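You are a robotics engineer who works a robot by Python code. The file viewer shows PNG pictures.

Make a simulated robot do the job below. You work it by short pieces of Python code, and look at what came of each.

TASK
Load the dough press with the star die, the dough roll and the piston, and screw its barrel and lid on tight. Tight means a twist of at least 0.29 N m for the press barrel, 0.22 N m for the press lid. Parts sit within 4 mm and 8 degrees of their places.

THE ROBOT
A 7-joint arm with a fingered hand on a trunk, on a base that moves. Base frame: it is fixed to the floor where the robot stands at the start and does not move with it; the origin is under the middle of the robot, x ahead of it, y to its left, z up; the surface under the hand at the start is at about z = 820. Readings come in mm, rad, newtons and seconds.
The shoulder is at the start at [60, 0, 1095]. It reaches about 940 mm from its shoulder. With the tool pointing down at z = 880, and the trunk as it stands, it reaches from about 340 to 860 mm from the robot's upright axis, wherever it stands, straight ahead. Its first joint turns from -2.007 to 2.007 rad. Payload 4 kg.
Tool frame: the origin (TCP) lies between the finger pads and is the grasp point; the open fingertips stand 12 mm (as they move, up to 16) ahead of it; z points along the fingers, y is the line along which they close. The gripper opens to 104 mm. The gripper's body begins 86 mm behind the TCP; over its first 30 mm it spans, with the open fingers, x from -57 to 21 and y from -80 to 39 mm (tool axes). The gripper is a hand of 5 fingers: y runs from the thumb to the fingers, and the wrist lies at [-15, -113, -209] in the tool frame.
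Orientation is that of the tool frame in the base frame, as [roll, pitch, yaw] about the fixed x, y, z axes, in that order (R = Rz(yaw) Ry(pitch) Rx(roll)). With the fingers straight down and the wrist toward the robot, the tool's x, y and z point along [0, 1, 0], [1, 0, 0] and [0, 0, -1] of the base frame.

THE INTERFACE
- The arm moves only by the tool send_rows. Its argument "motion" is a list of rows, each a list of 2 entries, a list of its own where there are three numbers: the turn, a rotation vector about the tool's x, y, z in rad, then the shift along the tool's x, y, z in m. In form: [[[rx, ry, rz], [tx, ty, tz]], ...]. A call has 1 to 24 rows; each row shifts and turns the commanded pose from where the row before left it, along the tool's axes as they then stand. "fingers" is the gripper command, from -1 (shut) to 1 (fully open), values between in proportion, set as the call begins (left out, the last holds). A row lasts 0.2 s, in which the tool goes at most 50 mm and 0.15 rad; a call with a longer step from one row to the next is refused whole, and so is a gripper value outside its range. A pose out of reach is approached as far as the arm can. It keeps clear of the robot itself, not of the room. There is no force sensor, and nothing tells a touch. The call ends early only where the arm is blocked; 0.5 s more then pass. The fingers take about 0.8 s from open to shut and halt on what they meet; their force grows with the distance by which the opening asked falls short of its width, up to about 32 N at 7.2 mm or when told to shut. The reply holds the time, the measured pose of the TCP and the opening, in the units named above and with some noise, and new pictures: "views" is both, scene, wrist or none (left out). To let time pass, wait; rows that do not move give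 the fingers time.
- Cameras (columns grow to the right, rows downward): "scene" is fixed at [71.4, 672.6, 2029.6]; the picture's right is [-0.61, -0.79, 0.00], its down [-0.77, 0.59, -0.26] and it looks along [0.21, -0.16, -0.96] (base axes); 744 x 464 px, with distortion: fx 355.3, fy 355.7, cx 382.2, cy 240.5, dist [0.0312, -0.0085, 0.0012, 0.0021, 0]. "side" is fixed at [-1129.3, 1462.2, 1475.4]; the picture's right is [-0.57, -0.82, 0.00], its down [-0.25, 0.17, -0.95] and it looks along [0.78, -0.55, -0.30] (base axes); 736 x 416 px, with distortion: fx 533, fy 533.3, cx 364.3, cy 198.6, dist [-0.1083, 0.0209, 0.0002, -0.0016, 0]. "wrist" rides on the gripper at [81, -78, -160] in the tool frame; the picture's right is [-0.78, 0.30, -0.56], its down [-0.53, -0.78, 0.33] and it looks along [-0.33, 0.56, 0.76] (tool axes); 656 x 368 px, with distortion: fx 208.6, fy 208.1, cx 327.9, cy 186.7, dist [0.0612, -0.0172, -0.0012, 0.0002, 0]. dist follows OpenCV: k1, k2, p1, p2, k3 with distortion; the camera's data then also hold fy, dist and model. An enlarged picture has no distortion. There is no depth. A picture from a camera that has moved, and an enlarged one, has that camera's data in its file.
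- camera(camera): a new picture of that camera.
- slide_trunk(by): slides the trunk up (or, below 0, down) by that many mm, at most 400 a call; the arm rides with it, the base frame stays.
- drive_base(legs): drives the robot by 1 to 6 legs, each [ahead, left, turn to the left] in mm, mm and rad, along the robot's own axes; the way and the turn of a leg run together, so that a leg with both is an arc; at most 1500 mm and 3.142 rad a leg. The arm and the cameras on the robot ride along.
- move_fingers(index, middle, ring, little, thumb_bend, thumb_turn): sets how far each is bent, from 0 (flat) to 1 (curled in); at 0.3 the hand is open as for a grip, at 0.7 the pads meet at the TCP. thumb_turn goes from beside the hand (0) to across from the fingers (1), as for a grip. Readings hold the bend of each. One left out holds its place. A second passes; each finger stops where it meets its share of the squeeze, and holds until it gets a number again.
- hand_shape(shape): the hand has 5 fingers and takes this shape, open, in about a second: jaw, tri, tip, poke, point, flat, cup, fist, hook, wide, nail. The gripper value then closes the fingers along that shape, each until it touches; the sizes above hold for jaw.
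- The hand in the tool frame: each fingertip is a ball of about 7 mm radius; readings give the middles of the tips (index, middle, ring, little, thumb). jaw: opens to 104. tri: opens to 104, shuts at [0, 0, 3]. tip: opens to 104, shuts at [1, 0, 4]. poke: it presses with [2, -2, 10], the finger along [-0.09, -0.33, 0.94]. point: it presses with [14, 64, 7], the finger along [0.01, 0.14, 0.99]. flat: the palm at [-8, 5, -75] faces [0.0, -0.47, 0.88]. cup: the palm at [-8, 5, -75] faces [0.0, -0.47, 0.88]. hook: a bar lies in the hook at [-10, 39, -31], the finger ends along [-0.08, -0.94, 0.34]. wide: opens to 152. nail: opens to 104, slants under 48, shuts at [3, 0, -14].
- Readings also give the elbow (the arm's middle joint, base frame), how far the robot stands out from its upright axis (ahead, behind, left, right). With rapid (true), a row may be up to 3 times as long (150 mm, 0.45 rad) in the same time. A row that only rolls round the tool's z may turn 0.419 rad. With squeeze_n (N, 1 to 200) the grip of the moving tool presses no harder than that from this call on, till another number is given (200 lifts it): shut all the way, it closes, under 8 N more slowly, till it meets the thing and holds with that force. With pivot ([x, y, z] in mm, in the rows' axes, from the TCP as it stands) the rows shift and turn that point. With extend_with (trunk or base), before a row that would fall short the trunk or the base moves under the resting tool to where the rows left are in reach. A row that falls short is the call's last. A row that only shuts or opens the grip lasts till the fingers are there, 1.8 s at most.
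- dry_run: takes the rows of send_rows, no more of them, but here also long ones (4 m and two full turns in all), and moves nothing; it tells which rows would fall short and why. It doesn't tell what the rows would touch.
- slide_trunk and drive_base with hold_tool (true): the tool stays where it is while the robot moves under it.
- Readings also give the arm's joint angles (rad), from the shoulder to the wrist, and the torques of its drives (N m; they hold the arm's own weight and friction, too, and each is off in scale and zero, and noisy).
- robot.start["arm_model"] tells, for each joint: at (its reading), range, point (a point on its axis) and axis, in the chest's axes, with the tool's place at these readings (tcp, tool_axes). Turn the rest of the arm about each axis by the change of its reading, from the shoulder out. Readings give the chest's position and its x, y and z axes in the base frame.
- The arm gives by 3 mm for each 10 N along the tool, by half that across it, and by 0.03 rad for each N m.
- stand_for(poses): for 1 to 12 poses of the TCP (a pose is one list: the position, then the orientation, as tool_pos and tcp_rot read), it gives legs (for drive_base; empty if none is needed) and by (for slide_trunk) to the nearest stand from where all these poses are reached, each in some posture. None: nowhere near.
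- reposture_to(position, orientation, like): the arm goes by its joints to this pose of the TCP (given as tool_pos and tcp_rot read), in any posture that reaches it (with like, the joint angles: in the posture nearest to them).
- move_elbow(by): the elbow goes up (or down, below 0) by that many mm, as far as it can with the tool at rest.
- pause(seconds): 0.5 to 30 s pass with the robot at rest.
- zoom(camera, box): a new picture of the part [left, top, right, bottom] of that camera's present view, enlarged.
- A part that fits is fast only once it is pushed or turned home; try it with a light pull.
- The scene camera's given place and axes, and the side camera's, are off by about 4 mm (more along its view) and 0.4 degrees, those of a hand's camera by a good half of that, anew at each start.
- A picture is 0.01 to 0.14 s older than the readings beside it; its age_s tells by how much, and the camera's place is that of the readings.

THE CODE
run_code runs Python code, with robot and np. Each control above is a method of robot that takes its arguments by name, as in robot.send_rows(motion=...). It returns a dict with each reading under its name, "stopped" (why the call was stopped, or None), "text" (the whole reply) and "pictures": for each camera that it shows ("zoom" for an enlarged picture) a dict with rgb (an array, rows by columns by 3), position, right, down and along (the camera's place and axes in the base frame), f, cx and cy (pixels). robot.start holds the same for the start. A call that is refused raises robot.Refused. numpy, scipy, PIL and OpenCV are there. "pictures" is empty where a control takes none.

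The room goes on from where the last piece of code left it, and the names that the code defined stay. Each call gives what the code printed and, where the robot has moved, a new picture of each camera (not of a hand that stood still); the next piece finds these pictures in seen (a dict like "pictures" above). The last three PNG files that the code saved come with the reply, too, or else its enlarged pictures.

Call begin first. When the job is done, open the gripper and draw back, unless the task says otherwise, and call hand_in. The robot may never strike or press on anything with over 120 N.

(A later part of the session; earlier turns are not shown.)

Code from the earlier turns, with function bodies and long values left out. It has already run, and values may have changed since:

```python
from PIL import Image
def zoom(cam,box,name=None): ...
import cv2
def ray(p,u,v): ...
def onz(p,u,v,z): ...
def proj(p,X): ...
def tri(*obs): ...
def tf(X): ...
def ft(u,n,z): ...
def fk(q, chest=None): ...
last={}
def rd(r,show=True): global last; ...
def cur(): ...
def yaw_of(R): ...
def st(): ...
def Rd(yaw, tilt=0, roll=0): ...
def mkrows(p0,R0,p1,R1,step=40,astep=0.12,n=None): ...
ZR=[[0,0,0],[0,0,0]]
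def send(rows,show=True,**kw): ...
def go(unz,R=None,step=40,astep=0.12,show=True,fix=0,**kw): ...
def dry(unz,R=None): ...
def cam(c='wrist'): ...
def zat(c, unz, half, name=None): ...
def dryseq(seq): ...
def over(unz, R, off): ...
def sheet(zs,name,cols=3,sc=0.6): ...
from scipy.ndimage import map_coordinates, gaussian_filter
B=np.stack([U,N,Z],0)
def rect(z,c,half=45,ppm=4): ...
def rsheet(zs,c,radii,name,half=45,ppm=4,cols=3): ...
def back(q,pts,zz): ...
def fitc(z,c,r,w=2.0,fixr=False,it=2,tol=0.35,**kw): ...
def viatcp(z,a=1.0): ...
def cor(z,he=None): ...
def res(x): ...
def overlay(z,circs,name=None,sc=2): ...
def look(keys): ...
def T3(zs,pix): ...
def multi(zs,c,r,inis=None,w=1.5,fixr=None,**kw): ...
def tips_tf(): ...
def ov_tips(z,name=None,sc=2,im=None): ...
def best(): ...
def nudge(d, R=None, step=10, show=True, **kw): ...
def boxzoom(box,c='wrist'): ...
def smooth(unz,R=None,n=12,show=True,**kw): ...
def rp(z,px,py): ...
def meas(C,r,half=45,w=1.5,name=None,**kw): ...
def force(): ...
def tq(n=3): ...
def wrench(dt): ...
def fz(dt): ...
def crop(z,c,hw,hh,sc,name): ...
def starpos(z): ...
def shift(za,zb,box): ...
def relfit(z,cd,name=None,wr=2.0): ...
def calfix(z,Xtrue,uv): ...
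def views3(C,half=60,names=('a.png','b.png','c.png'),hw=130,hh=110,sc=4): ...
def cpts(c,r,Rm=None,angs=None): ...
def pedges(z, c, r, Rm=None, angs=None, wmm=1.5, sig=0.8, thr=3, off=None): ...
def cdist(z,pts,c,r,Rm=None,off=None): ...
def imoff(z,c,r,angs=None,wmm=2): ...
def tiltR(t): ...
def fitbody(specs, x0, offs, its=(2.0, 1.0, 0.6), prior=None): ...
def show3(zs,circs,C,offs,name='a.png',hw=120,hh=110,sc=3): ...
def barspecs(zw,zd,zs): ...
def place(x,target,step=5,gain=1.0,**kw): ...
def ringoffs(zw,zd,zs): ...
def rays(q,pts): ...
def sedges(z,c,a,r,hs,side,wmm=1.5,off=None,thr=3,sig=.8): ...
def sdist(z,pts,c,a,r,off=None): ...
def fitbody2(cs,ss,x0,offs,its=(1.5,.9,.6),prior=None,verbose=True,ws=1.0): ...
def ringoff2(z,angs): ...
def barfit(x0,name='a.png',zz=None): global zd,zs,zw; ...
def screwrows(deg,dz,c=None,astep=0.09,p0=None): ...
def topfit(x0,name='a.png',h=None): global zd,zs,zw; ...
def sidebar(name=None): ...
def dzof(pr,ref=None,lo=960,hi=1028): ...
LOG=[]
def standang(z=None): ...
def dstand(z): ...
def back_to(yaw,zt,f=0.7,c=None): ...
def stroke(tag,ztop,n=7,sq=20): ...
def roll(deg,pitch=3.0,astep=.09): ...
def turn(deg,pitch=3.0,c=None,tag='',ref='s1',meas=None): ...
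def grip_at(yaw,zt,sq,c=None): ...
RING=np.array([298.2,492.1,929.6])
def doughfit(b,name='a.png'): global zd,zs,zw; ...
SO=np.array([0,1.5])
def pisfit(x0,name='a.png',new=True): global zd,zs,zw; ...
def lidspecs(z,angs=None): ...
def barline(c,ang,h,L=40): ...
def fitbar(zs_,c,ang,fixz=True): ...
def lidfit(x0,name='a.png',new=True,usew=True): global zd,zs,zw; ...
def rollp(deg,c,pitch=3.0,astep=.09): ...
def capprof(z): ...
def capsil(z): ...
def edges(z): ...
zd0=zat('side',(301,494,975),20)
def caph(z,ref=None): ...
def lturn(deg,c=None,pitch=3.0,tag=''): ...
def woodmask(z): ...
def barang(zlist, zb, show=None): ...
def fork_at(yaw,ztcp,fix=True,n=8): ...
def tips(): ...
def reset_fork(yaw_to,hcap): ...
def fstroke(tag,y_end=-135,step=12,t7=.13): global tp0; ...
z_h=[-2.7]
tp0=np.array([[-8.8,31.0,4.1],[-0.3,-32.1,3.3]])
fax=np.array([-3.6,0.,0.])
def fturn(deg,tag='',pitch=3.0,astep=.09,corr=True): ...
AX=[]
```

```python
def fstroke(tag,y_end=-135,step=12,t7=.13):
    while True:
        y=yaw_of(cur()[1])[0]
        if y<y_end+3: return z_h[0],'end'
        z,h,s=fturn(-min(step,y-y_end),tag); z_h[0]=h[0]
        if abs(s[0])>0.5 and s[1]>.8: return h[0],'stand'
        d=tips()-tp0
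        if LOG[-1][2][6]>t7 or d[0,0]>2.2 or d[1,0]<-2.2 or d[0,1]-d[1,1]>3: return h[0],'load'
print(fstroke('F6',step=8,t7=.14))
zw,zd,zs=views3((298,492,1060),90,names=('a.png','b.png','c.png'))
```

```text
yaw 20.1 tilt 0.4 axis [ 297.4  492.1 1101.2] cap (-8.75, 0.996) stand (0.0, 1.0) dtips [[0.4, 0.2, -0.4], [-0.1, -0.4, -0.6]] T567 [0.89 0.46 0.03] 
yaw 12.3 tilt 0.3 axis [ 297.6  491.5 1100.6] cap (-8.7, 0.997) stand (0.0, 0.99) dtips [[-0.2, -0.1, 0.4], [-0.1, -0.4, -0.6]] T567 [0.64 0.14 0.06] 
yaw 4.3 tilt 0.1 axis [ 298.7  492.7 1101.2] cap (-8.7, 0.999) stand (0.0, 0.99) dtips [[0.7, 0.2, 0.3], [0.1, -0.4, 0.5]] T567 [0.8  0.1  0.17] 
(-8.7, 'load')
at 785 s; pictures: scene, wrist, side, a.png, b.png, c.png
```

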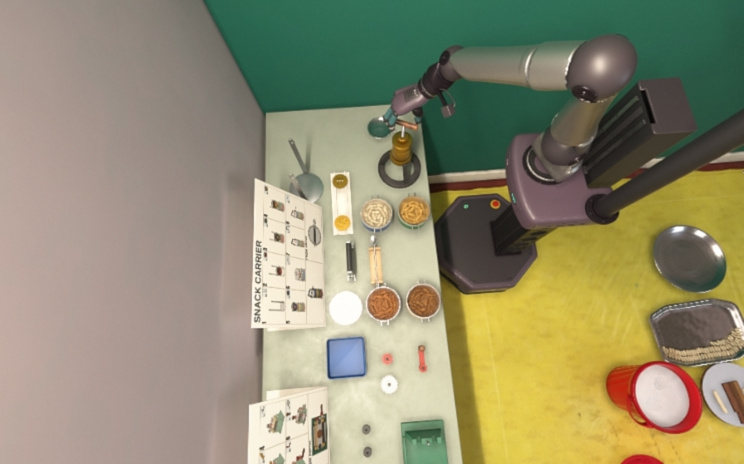

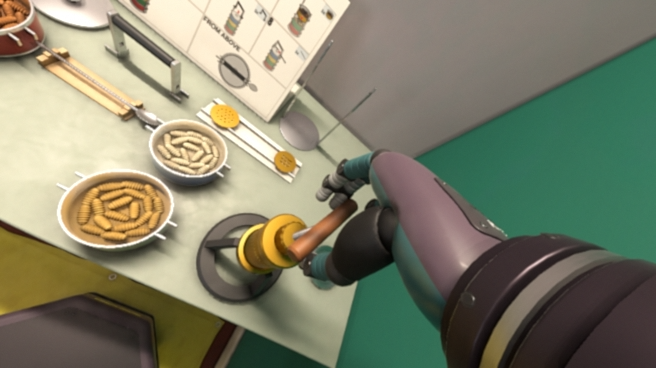

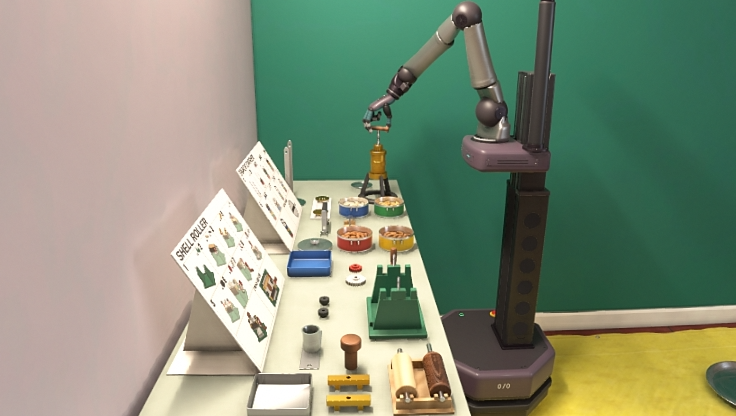

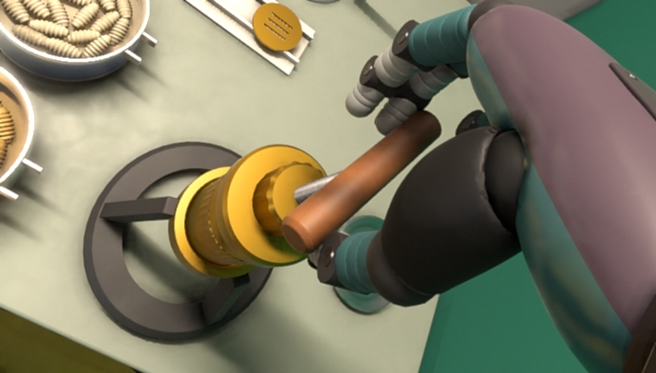

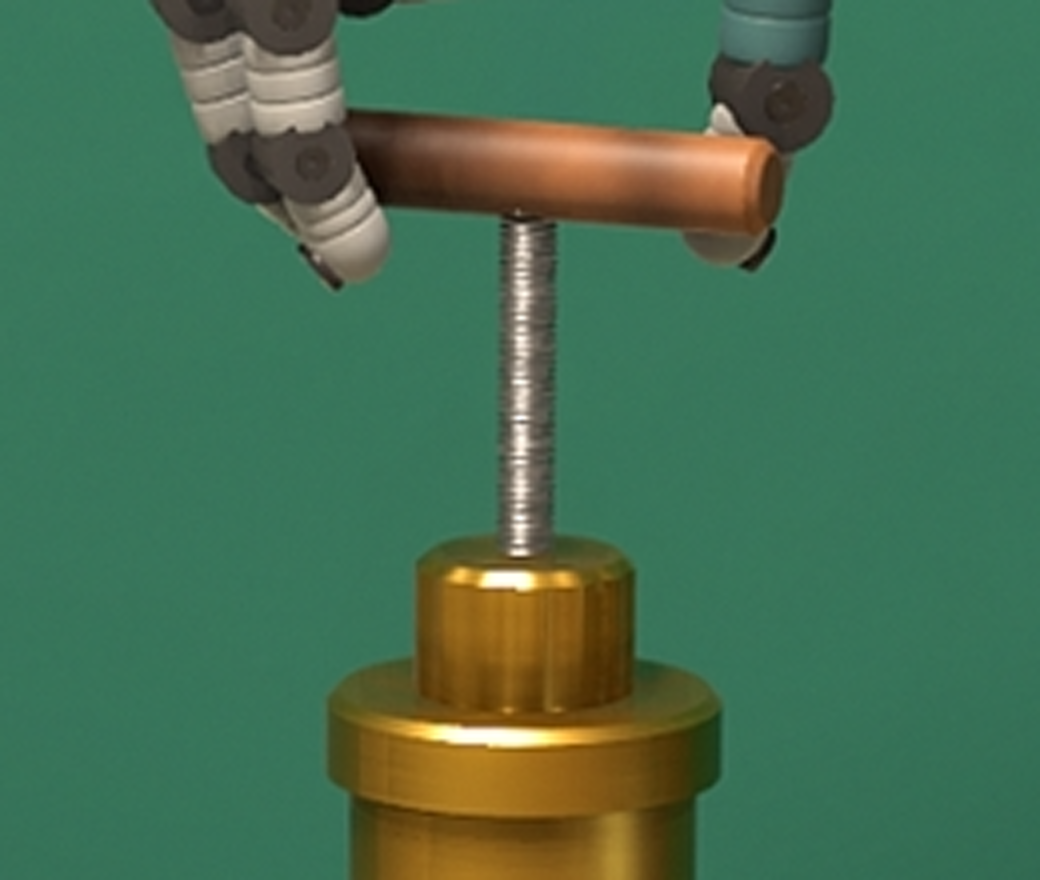

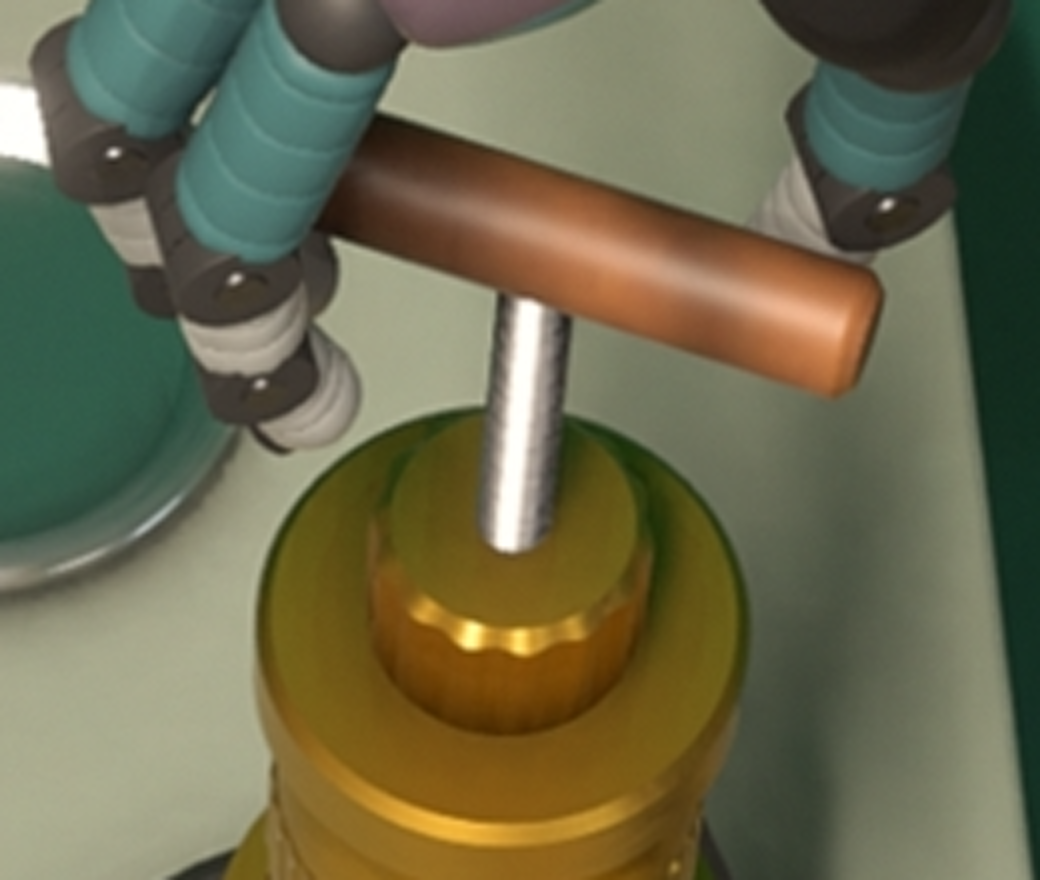

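```python
def baseT(y):
    L=[l for l in LOG if l[0] in('F2','F3','F4','F5') and abs(l[1]-y)<22]
    A=np.array([[1,l[1]-y] for l in L]); return np.linalg.lstsq(A,np.array([l[2] for l in L]),rcond=None)[0][0]
def probe(n=4):
    T=[];Y=[];TP=[]
    for i in range(n):
        rd(robot.pause(seconds=.5),False); T.append(last['joint torques']); Y.append(yaw_of(cur()[1])[0]); TP.append(tips())
    T=np.mean(T,0); y=np.mean(Y); dT=T-baseT(y); w=wrench(dT)
    z=zat('side',(301,494,975),20); zs=zat('scene',(298,492,1060),20); zw=zat('wrist',(298,492,1060),90); h=caph(z); s=dstand(z); b,res=barang([zs,zw],1014.5-8.9+100.7)
    print('yaw %.2f'%y,'bar',b,[r_[1] for r_ in res],'cap',h[0],'stand',s,'dT7 %.2f'%dT[6],'dT',dT[:6].round(2),'F',w[:3].round(1),'M',w[3:].round(2),'dtips',(np.mean(TP,0)-tp0).round(1).tolist())
    return dT,s,b,zw,zs,z
dT,s,b,zw,zs,zd=probe()
for k in range(4):
    send(rollp(-3,fax,3),show=False); dT,s,b,zw,zs,zd=probe()
    if abs(s[0])>.5 or dT[6]>.4: break
Image.fromarray(zw['rgb']).save('a.png')
```

```text
yaw 4.38 bar 65.5 [65.0, 65.5] cap -8.75 stand (0.0, 0.99) dT7 0.11 dT [-0.14 -0.62 -0.   -0.12  0.32  0.01] F [ 1.3  1.  -0.9] M [-0.48  0.19  0.24] dtips [[0.2, -0.0, -0.4], [-0.3, 0.6, 0.3]]
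yaw 1.23 bar 62.5 [62.5, 62.5] cap -8.75 stand (0.0, 0.99) dT7 0.17 dT [-0.19 -1.17 -0.16 -1.    0.47  0.  ] F [ 1.2  0.2 -3.2] M [-0.24  0.17  0.25] dtips [[0.1, -0.4, 0.4], [-0.3, 0.6, 0.3]]
yaw -1.60 bar 59.5 [60.0, 59.5] cap -8.75 stand (0.0, 0.99) dT7 0.21 dT [-0.2  -1.12 -0.03 -0.94  0.49  0.07] F [ 1.1 -0.  -2.7] M [-0.3   0.03  0.19] dtips [[0.2, 0.2, 0.3], [-0.3, 0.6, 0.3]]
yaw -4.38 bar 57.0 [57.5, 57.0] cap -8.75 stand (0.0, 0.99) dT7 0.29 dT [-0.81 -1.14  0.47 -1.07  0.6   0.22] F [ 2.6 -0.7 -3. ] M [-0.18  0.18  0.32] dtips [[0.3, 0.1, -0.0], [-0.3, 0.6, 0.3]]
yaw -7.22 bar 55.0 [54.5, 55.0] cap -8.7 stand (0.0, 0.99) dT7 0.35 dT [-1.16 -1.17  0.61 -1.06  0.54  0.33] F [ 4.  -0.2 -4.6] M [0.16 0.36 0.49] dtips [[-0.4, 0.0, -0.5], [-0.3, 0.6, 0.3]]
at 798 s; pictures: scene, wrist, side, a.png
```

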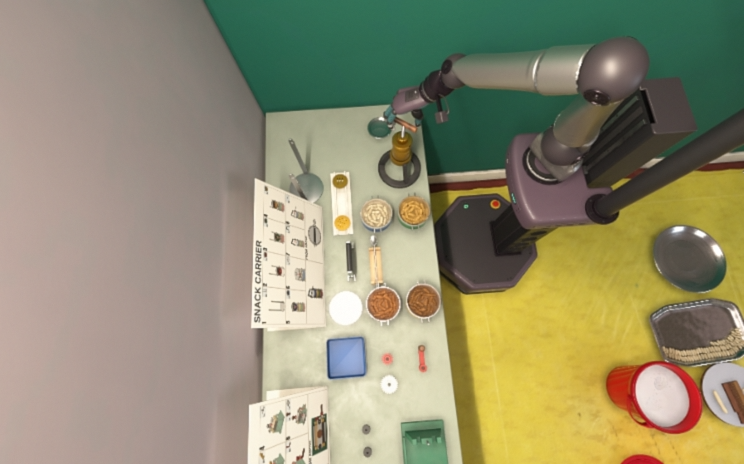

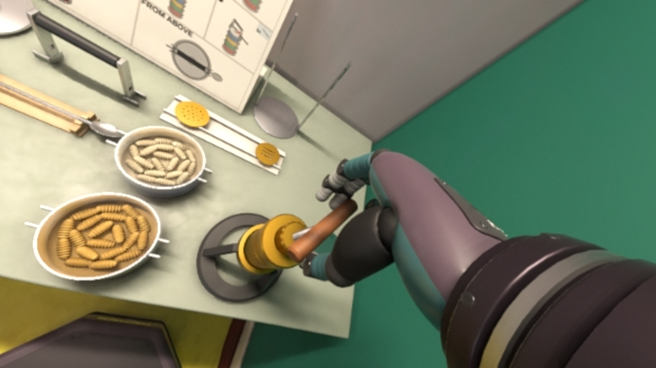

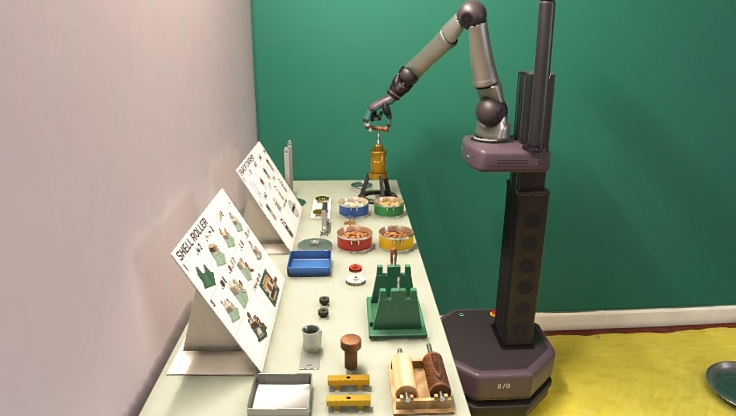

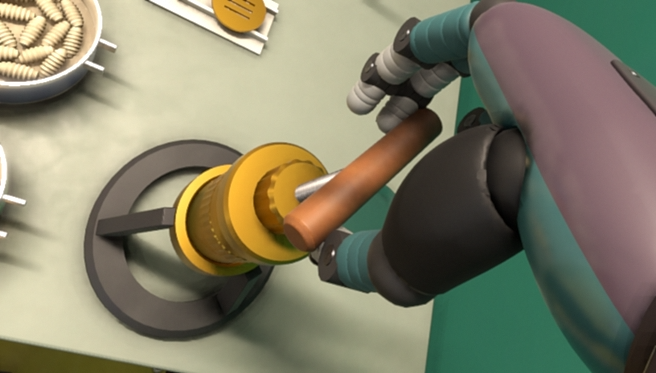

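```python
def sig_base():
    L=[l for l in LOG if l[0] in('F2','F3','F4','F5') and -45<l[1]<30]
    A=np.array([[1,l[1],l[1]**2] for l in L]); T=np.array([l[2] for l in L]); c=np.linalg.lstsq(A,T,rcond=None)[0]; return (T-A@c).std(0)
SG=sig_base(); print('sigma',SG.round(2))
def wrench2(dT,sM=.08):
    J=force(); C=np.array(last['chest axes']).T; p,R=cur(); Rc=C.T@R   # tool axes in chest frame
    # wrench in tool axes applied at the bar's middle
    c=np.array([-3.6,0,-5.])/1000; X=np.zeros((6,6)); X[:3,:3]=Rc; X[3:,3:]=Rc; X[3:,:3]=Rc@np.array([[0,-c[2],c[1]],[c[2],0,-c[0]],[-c[1],c[0],0]])
    A=-(J.T@X); sg=SG*np.array([1,1,1,1,.8,.8,.6]); Aw=np.vstack([A/sg[:,None],np.eye(6)[3:5]/sM]); b=np.r_[dT/sg,0,0]
    w=np.linalg.lstsq(Aw,b,rcond=None)[0]; sd=np.sqrt(np.diag(np.linalg.inv(Aw.T@Aw)))
    print('on hand (tool axes) F',w[:3].round(1),'+-',sd[:3].round(1),'M',w[3:].round(2),'+-',sd[3:].round(2),'resid',((Aw@w-b)).round(1)); return w
dT,s,b,zw,zs,zd=probe(8); w=wrench2(dT)
```

```text
sigma [0.22 0.32 0.18 0.26 0.06 0.08 0.03]
yaw -7.15 bar 54.0 [54.5, 54.0] cap -8.75 stand (0.0, 0.99) dT7 0.33 dT [-0.99 -0.92  0.71 -1.02  0.57  0.4 ] F [ 2.6 -1.4 -2.7] M [ 0.09 -0.01  0.25] dtips [[-0.3, 0.0, -0.1], [-0.3, 0.6, 0.3]]
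on hand (tool axes) F [-2.8 -0.8  2.7] +- [0.4 0.7 0.9] M [-0.01  0.   -0.27] +- [0.08 0.07 0.05] resid [-0.  -0.1 -0.   0.2  0.2 -0.  -0.1 -0.1  0. ]
at 802 s; pictures: scene, wrist, side, 1613_zoom.png, 1614_zoom.png, 1616_zoom.png
```

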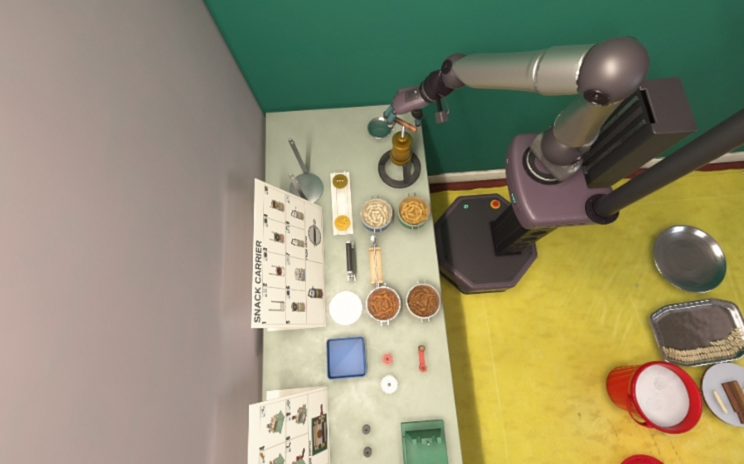

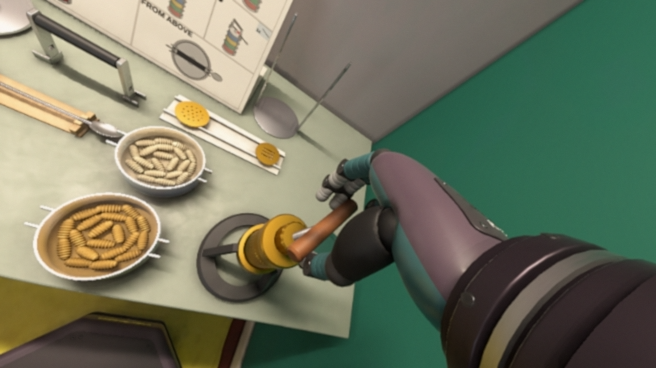

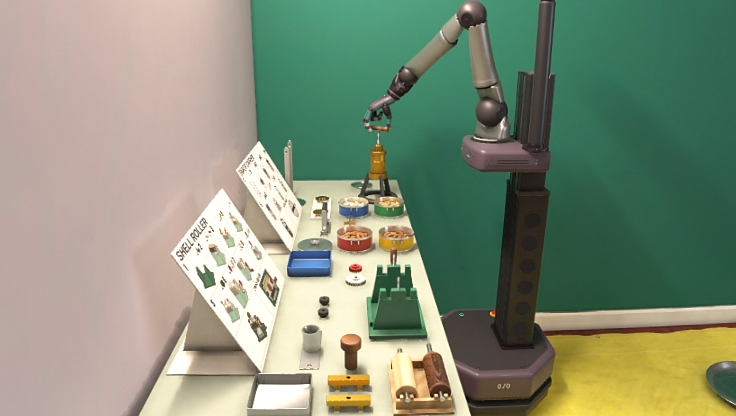

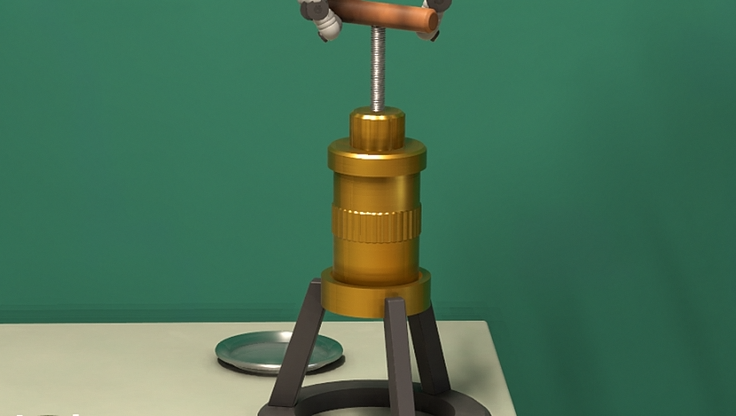

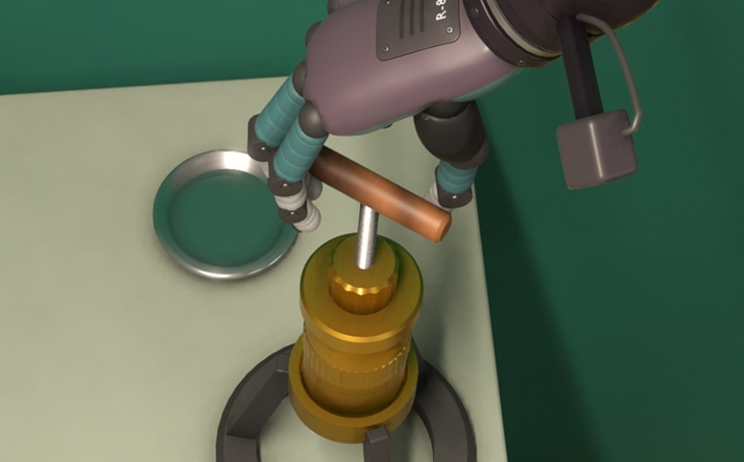

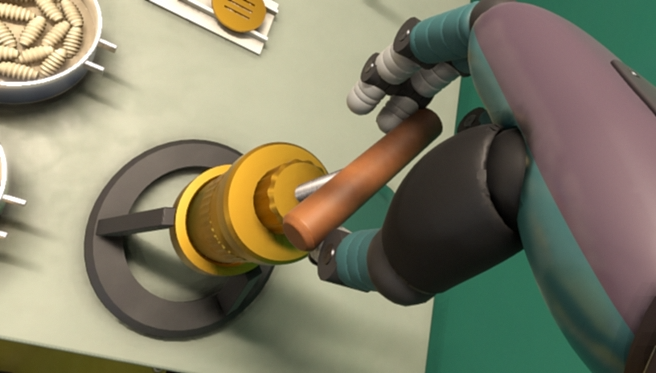

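```python
def knurl(z):
    q=cor(z); az_=np.arange(120,240,.2); pr=0
    for h in np.arange(966,980,1.):
        P=np.stack([RING[0]+30.5*np.cos(np.radians(az_)),RING[1]+30.5*np.sin(np.radians(az_)),np.full_like(az_,h)],1); uv=proj(q,P@B)+SO
        pr=pr+map_coordinates(z['rgb'].astype(float).sum(2),[uv[:,1],uv[:,0]],order=3)
    return pr-gaussian_filter(pr,25)
def dknurl(z,ref):
    a,b_=knurl(ref),knurl(z); idx=np.arange(100,500); sh=np.arange(-25,26); cc=[np.corrcoef(a[idx],b_[idx+k])[0,1] for k in sh]; return round(float(sh[int(np.argmax(cc))]*.2),1),round(float(max(cc)),2)
print('barrel since lid start',dknurl(zd,zd0)); zdk=zd
send([[[0,0,0],[-.0006,-.0002,0]]],show=False)
for k in range(4):
    send(rollp(-2.5,fax,3),show=False); dT,s,b,zw,zs,zd=probe(6); w=wrench2(dT); print('barrel',dknurl(zd,zdk))
    if abs(s[0])>.5 or -w[5]>.40 or abs(w[0])>5: break
Image.fromarray(zw['rgb']).save('a.png'); Image.fromarray(zd['rgb']).save('b.png')
```

```text
barrel since lid start (-0.4, 0.95)
yaw -9.65 bar 51.5 [52.5, 50.5] cap -8.75 stand (0.0, 0.99) dT7 0.25 dT [-0.42 -0.45  0.17 -0.66  0.35 -0.04] F [ 1.7 -0.8 -1.8] M [0.09 0.22 0.38] dtips [[0.1, -0.0, 0.0], [-0.3, 0.6, 0.3]]
on hand (tool axes) F [-1.1 -1.1  0.9] +- [0.4 0.7 0.9] M [-0.01  0.03 -0.26] +- [0.08 0.07 0.05] resid [ 0.7  0.3 -0.1  0.1  0.5  0.3 -0.1 -0.1  0.4]
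barrel (-0.2, 0.96)
yaw -12.25 bar 50.0 [50.0, 49.0] cap -8.75 stand (0.0, 0.99) dT7 0.30 dT [-0.17 -0.66 -0.01 -0.87  0.43 -0.06] F [ 0.8 -0.9 -1.8] M [-0.08  0.01  0.28] dtips [[-0.3, -0.2, 0.4], [-0.5, -0.2, -0.8]]
on hand (tool axes) F [-1.  -0.8  1.9] +- [0.4 0.8 1. ] M [-0.    0.   -0.31] +- [0.08 0.07 0.05] resid [-0.   0.2 -0.2  0.   0.1  0.1 -0.  -0.   0.1]
barrel (-0.6, 0.95)
yaw -14.76 bar 47.5 [47.5, 46.5] cap -8.75 stand (0.0, 0.99) dT7 0.31 dT [-0.59 -0.53  0.38 -1.3   0.5   0.03] F [ 1.2 -2.7 -1.7] M [0.22 0.01 0.3 ] dtips [[0.2, -0.1, -0.2], [-0.2, -0.3, -0.8]]
on hand (tool axes) F [-1.8 -1.8  1.4] +- [0.3 0.8 1. ] M [-0.02  0.01 -0.29] +- [0.08 0.07 0.05] resid [ 0.1 -0.1 -0.1  0.5  0.5  0.  -0.2 -0.2  0.2]
barrel (-0.8, 0.95)
yaw -17.32 bar 44.5 [45.0, 44.5] cap -8.75 stand (0.0, 0.99) dT7 0.33 dT [-0.79 -0.52  0.44 -1.58  0.51  0.03] F [ 1.8 -3.2 -2.8] M [0.52 0.08 0.42] dtips [[-0.2, 0.2, -0.8], [0.0, 0.3, -0.6]]
on hand (tool axes) F [-2.2 -1.8  1.8] +- [0.3 0.8 1. ] M [-0.03  0.03 -0.31] +- [0.08 0.07 0.05] resid [ 0.4 -0.4 -0.1  0.9  1.1  0.1 -0.4 -0.4  0.4]
barrel (-1.2, 0.95)
at 818 s; pictures: scene, wrist, side, a.png, b.png
```

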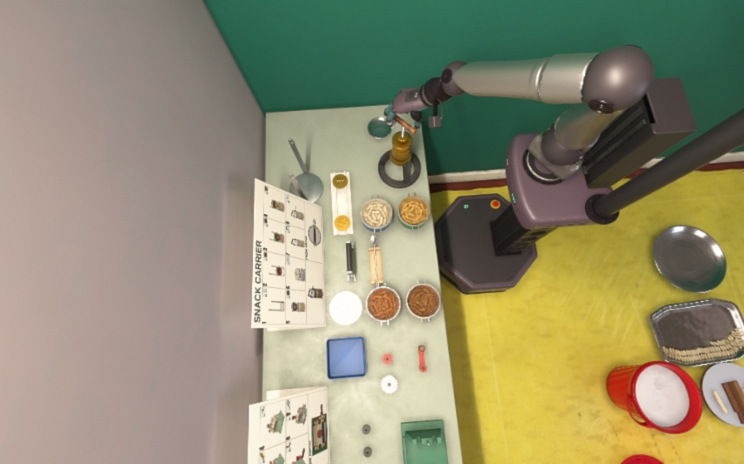

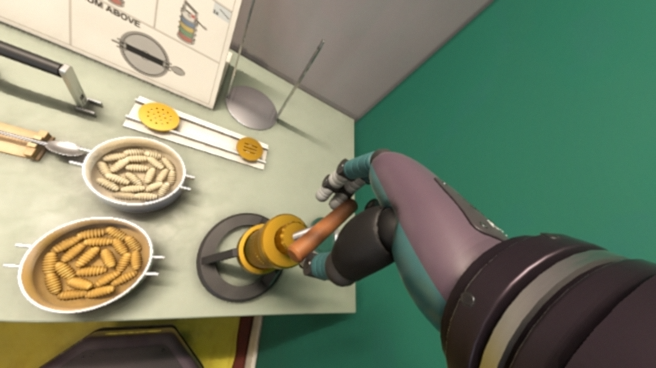

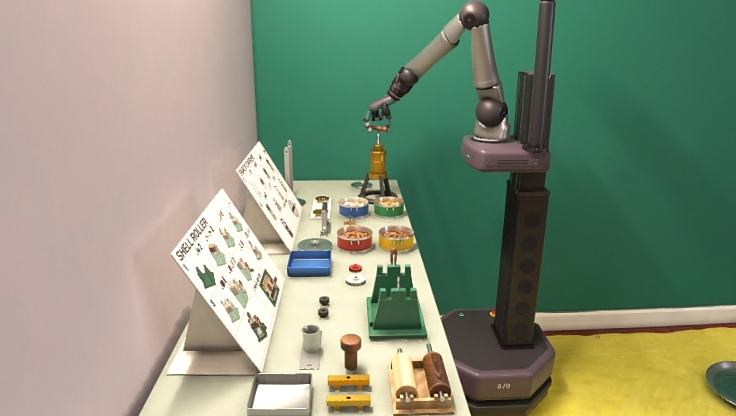

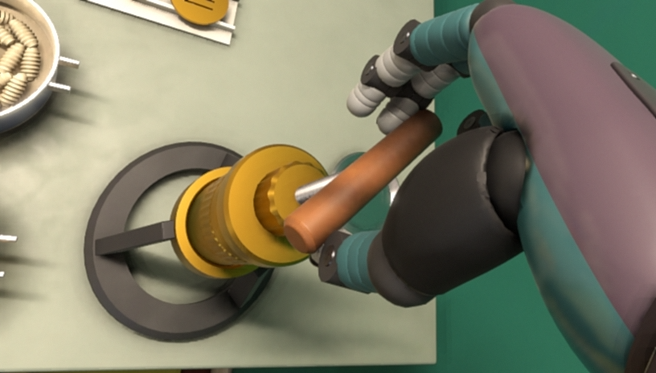

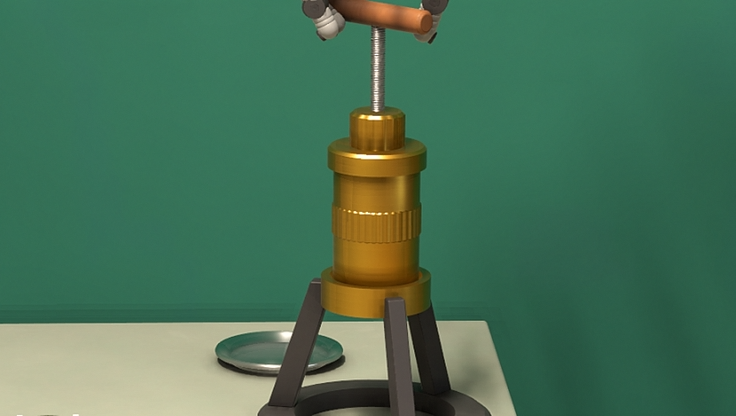

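```python
KN=[zd0,zdk,zd]
send([[[0,0,0],[-.0004,-.0003,0]]],show=False)
for k in range(6):
    send(rollp(-2.5,fax,3),show=False); dT,s,b,zw,zs,zd=probe(6); w=wrench2(dT); print('barrel',dknurl(zd,zdk),dknurl(zd,KN[-1])); KN.append(zd)
    if abs(s[0])>.5 or -w[5]>.43 or abs(w[0])>5: break
ims=[cv2.resize(z['rgb'][195:250,325:428],None,fx=5,fy=3,interpolation=cv2.INTER_CUBIC) for z in KN]
if len(ims)%2: ims.append(ims[0]*0)
n_=len(ims)//2
Image.fromarray(np.hstack([np.vstack(ims[:n_]),np.vstack(ims[n_:])])).save('a.png')
```

```text
yaw -19.57 bar 43.5 [43.5, 44.0] cap -8.75 stand (0.0, 0.99) dT7 0.41 dT [-0.42 -0.65  0.3  -1.32  0.56 -0.02] F [ 0.8 -2.6 -1.4] M [ 0.01 -0.13  0.26] dtips [[0.6, 0.2, -0.6], [-0.3, 0.0, -0.6]]
on hand (tool axes) F [-2.1 -1.3  1.9] +- [0.3 0.9 1.1] M [-0.02  0.01 -0.4 ] +- [0.08 0.07 0.05] resid [-0.4  0.1 -0.4  0.5  0.6 -0.  -0.2 -0.2  0.1]
barrel (-1.6, 0.9) (-0.6, 0.91)
yaw -21.44 bar 41.5 [43.0, 41.5] cap -8.75 stand (0.0, 0.99) dT7 0.62 dT [ 0.18 -0.82 -0.6  -1.59  0.74 -0.42] F [ 0.5 -1.9 -3.2] M [ 0.05 -0.02  0.64] dtips [[0.0, -0.5, -1.1], [-1.1, 0.2, -0.4]]
on hand (tool axes) F [-1.2 -1.3  3.2] +- [0.3 0.9 1.1] M [-0.01  0.01 -0.68] +- [0.08 0.07 0.05] resid [-0.1  0.  -0.2  0.3  0.3  0.  -0.1 -0.1  0.1]
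barrel (-2.8, 0.91) (-1.2, 0.98)
at 827 s; pictures: scene, wrist, side, a.png
```

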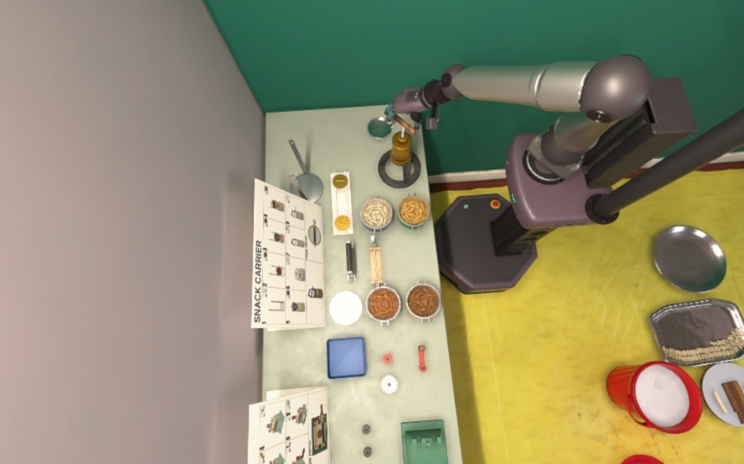

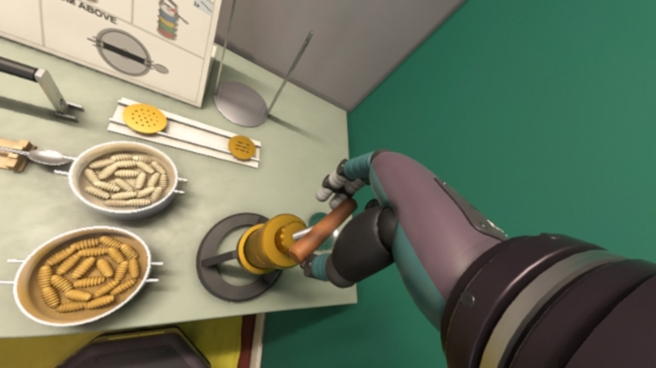

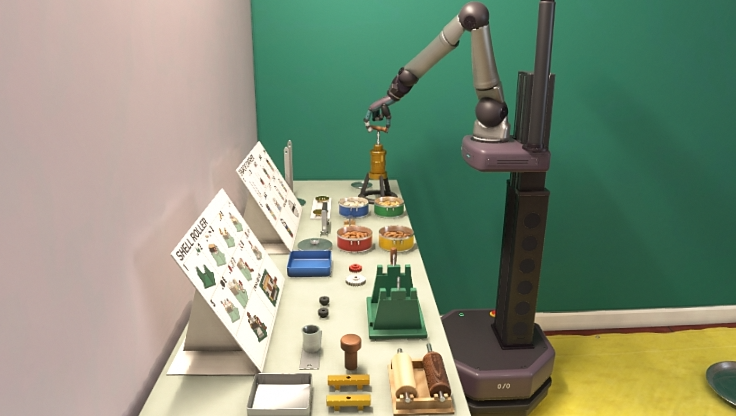

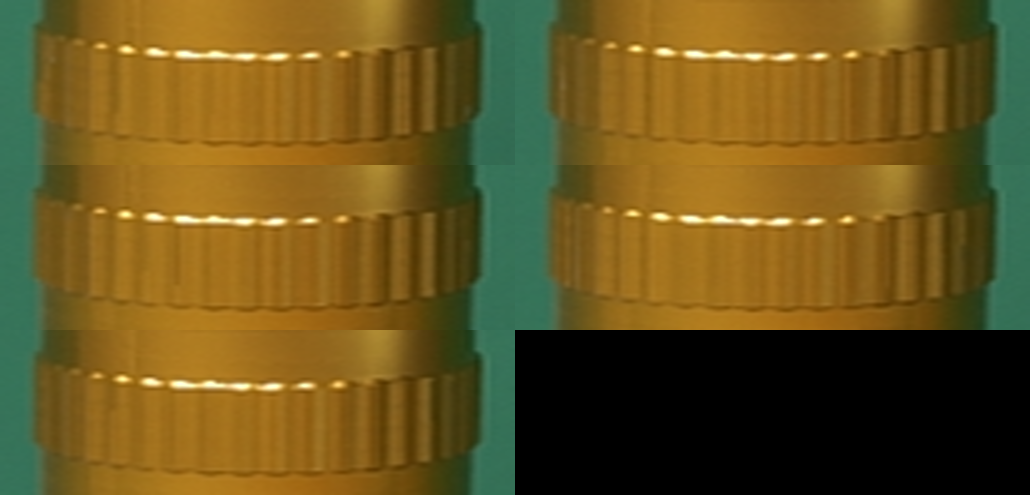

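```python
send(rollp(5,fax,0,astep=.03),show=False); dT,s,b,zw,zs,zd=probe(2); print('barrel',dknurl(zd,zdk))
send(rollp(12,fax,0,astep=.06),show=False); dT,s,b,zw,zs,zd=probe(2); print('barrel',dknurl(zd,zdk))
send([ZR]*3,fingers=0.3,show=False)
nudge((0,0,60),step=12)
zw,zd,zs=views3((298,492,1040),100)
```

```text
yaw -17.47 bar 42.0 [42.0, 42.0] cap -8.8 stand (0.0, 0.99) dT7 0.33 dT [-1.55 -0.38  0.83 -0.9   0.49  0.32] F [ 5.1 -1.3 -4.2] M [0.71 0.56 0.79] dtips [[-0.3, -1.0, -0.4], [2.8, 1.0, -0.2]]
barrel (-3.2, 0.92)
yaw -6.10 bar 41.0 [42.0, 41.5] cap -8.85 stand (0.0, 0.99) dT7 -0.04 dT [ 0.25  0.31 -0.27  0.48 -0.2  -0.11] F [-0.2  0.9  0.1] M [0.14 0.1  0.07] dtips [[-0.4, -1.4, 0.4], [0.5, 1.7, 0.1]]
barrel (-3.2, 0.91)
t 833.8 tcp(u,n,z) [ 295.706  492.995 1160.8  ] yaw,tilt [-6.1   0.16] gap 67.9 stopped None
   q [-0.749, 0.209, -1.353, 2.039, 0.874, 0.613, -1.047] elbow [  99.  146. 1536.] chest [ 149.   32. 1197.]
at 834 s; pictures: scene, wrist, side, a.png, b.png, c.png
```

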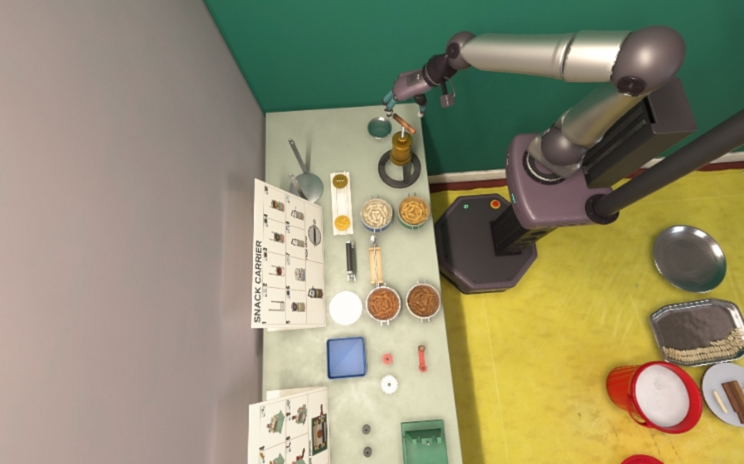

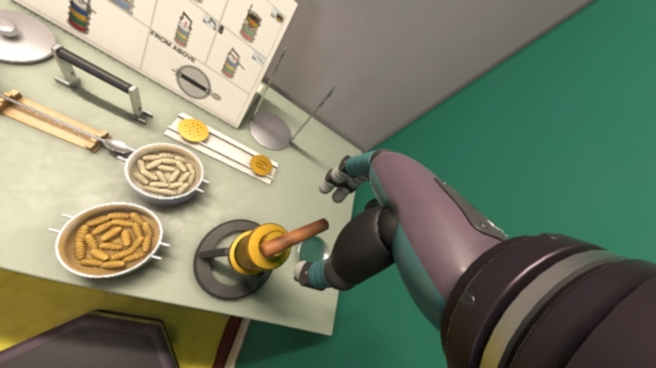

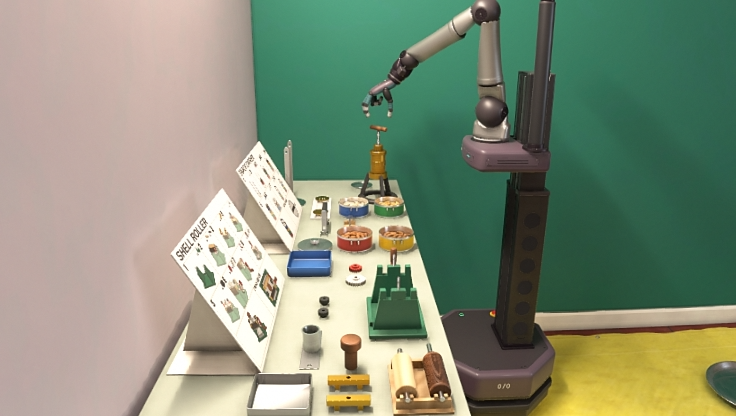

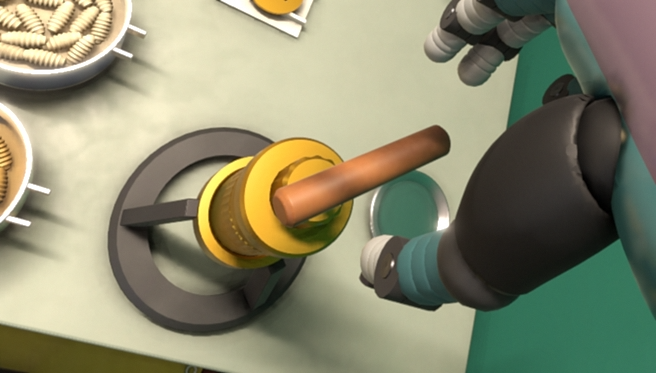

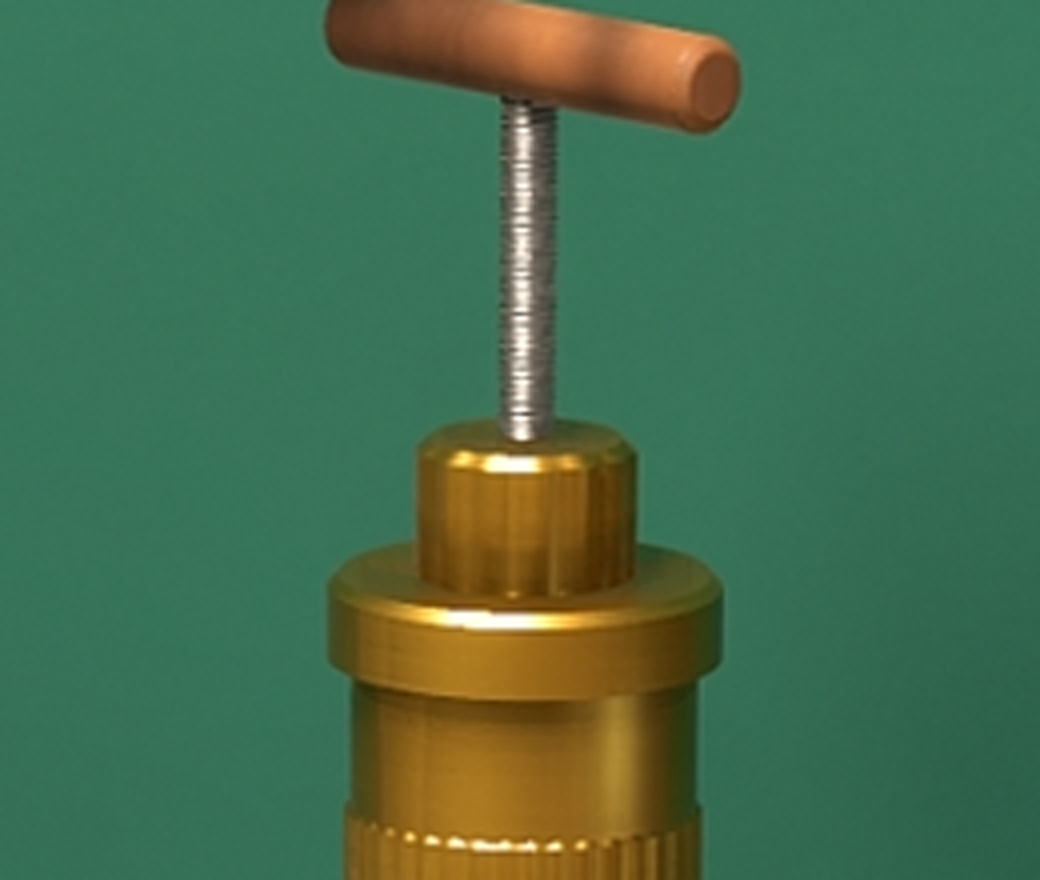

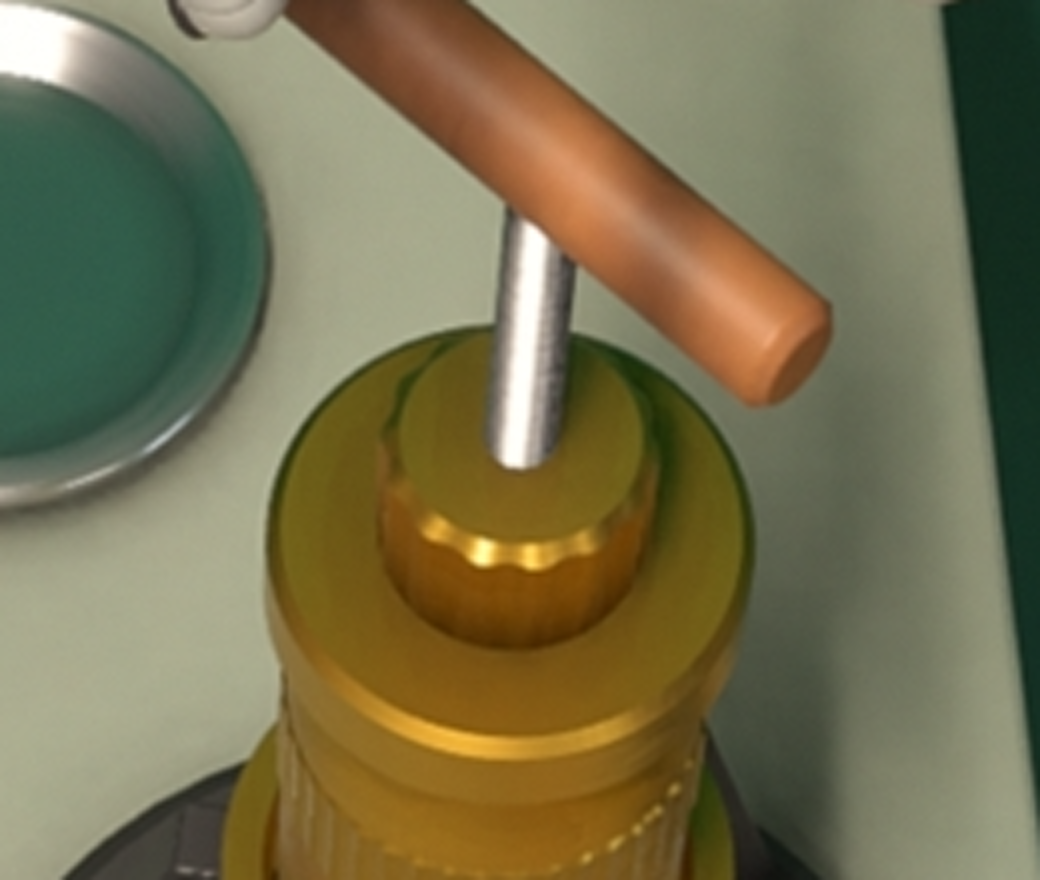

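```python
r=dry((170,440,1260),Rd(0)); print(r['text'][:400])
nudge((0,0,50),step=20,show=False,fingers=1)
smooth((170,440,1260),Rd(0),10)
a=robot.start['pictures']['scene']['rgb']; b=cam('scene')['rgb']
cr=lambda im:cv2.resize(im[90:464,240:470],None,fx=2.6,fy=2.6,interpolation=cv2.INTER_CUBIC)
Image.fromarray(np.hstack([cr(a),cr(b)])).save('a.png')
z1=zat('side',(301,494,965),20,'b.png'); z2=zat('scene',(280,560,900),20,'c.png')
print(caph(zat('side',(301,494,975),20)),dstand(z1))
```

```text
every row is in reach
fingertips at the last pose, as now bent (base frame): [[399.0, 313.0, 1257.0], [413.0, 302.0, 1257.0], [401.0, 254.0, 1316.0], [410.0, 246.0, 1322.0], [361.0, 238.0, 1258.0]]
t 838.3 tcp(u,n,z) [ 168.738  442.665 1259.9  ] yaw,tilt [-0.03  0.24] gap 98.9 stopped None
   q [-1.62, 0.639, -2.276, 2.051, 0.962, 1.103, -0.899] elbow [ -60.   80. 1477.] chest [ 148.   30. 1198.]
(-8.7, 0.999) (0.1, 1.0)
at 838 s; pictures: scene, wrist, side, a.png, b.png, c.png
```

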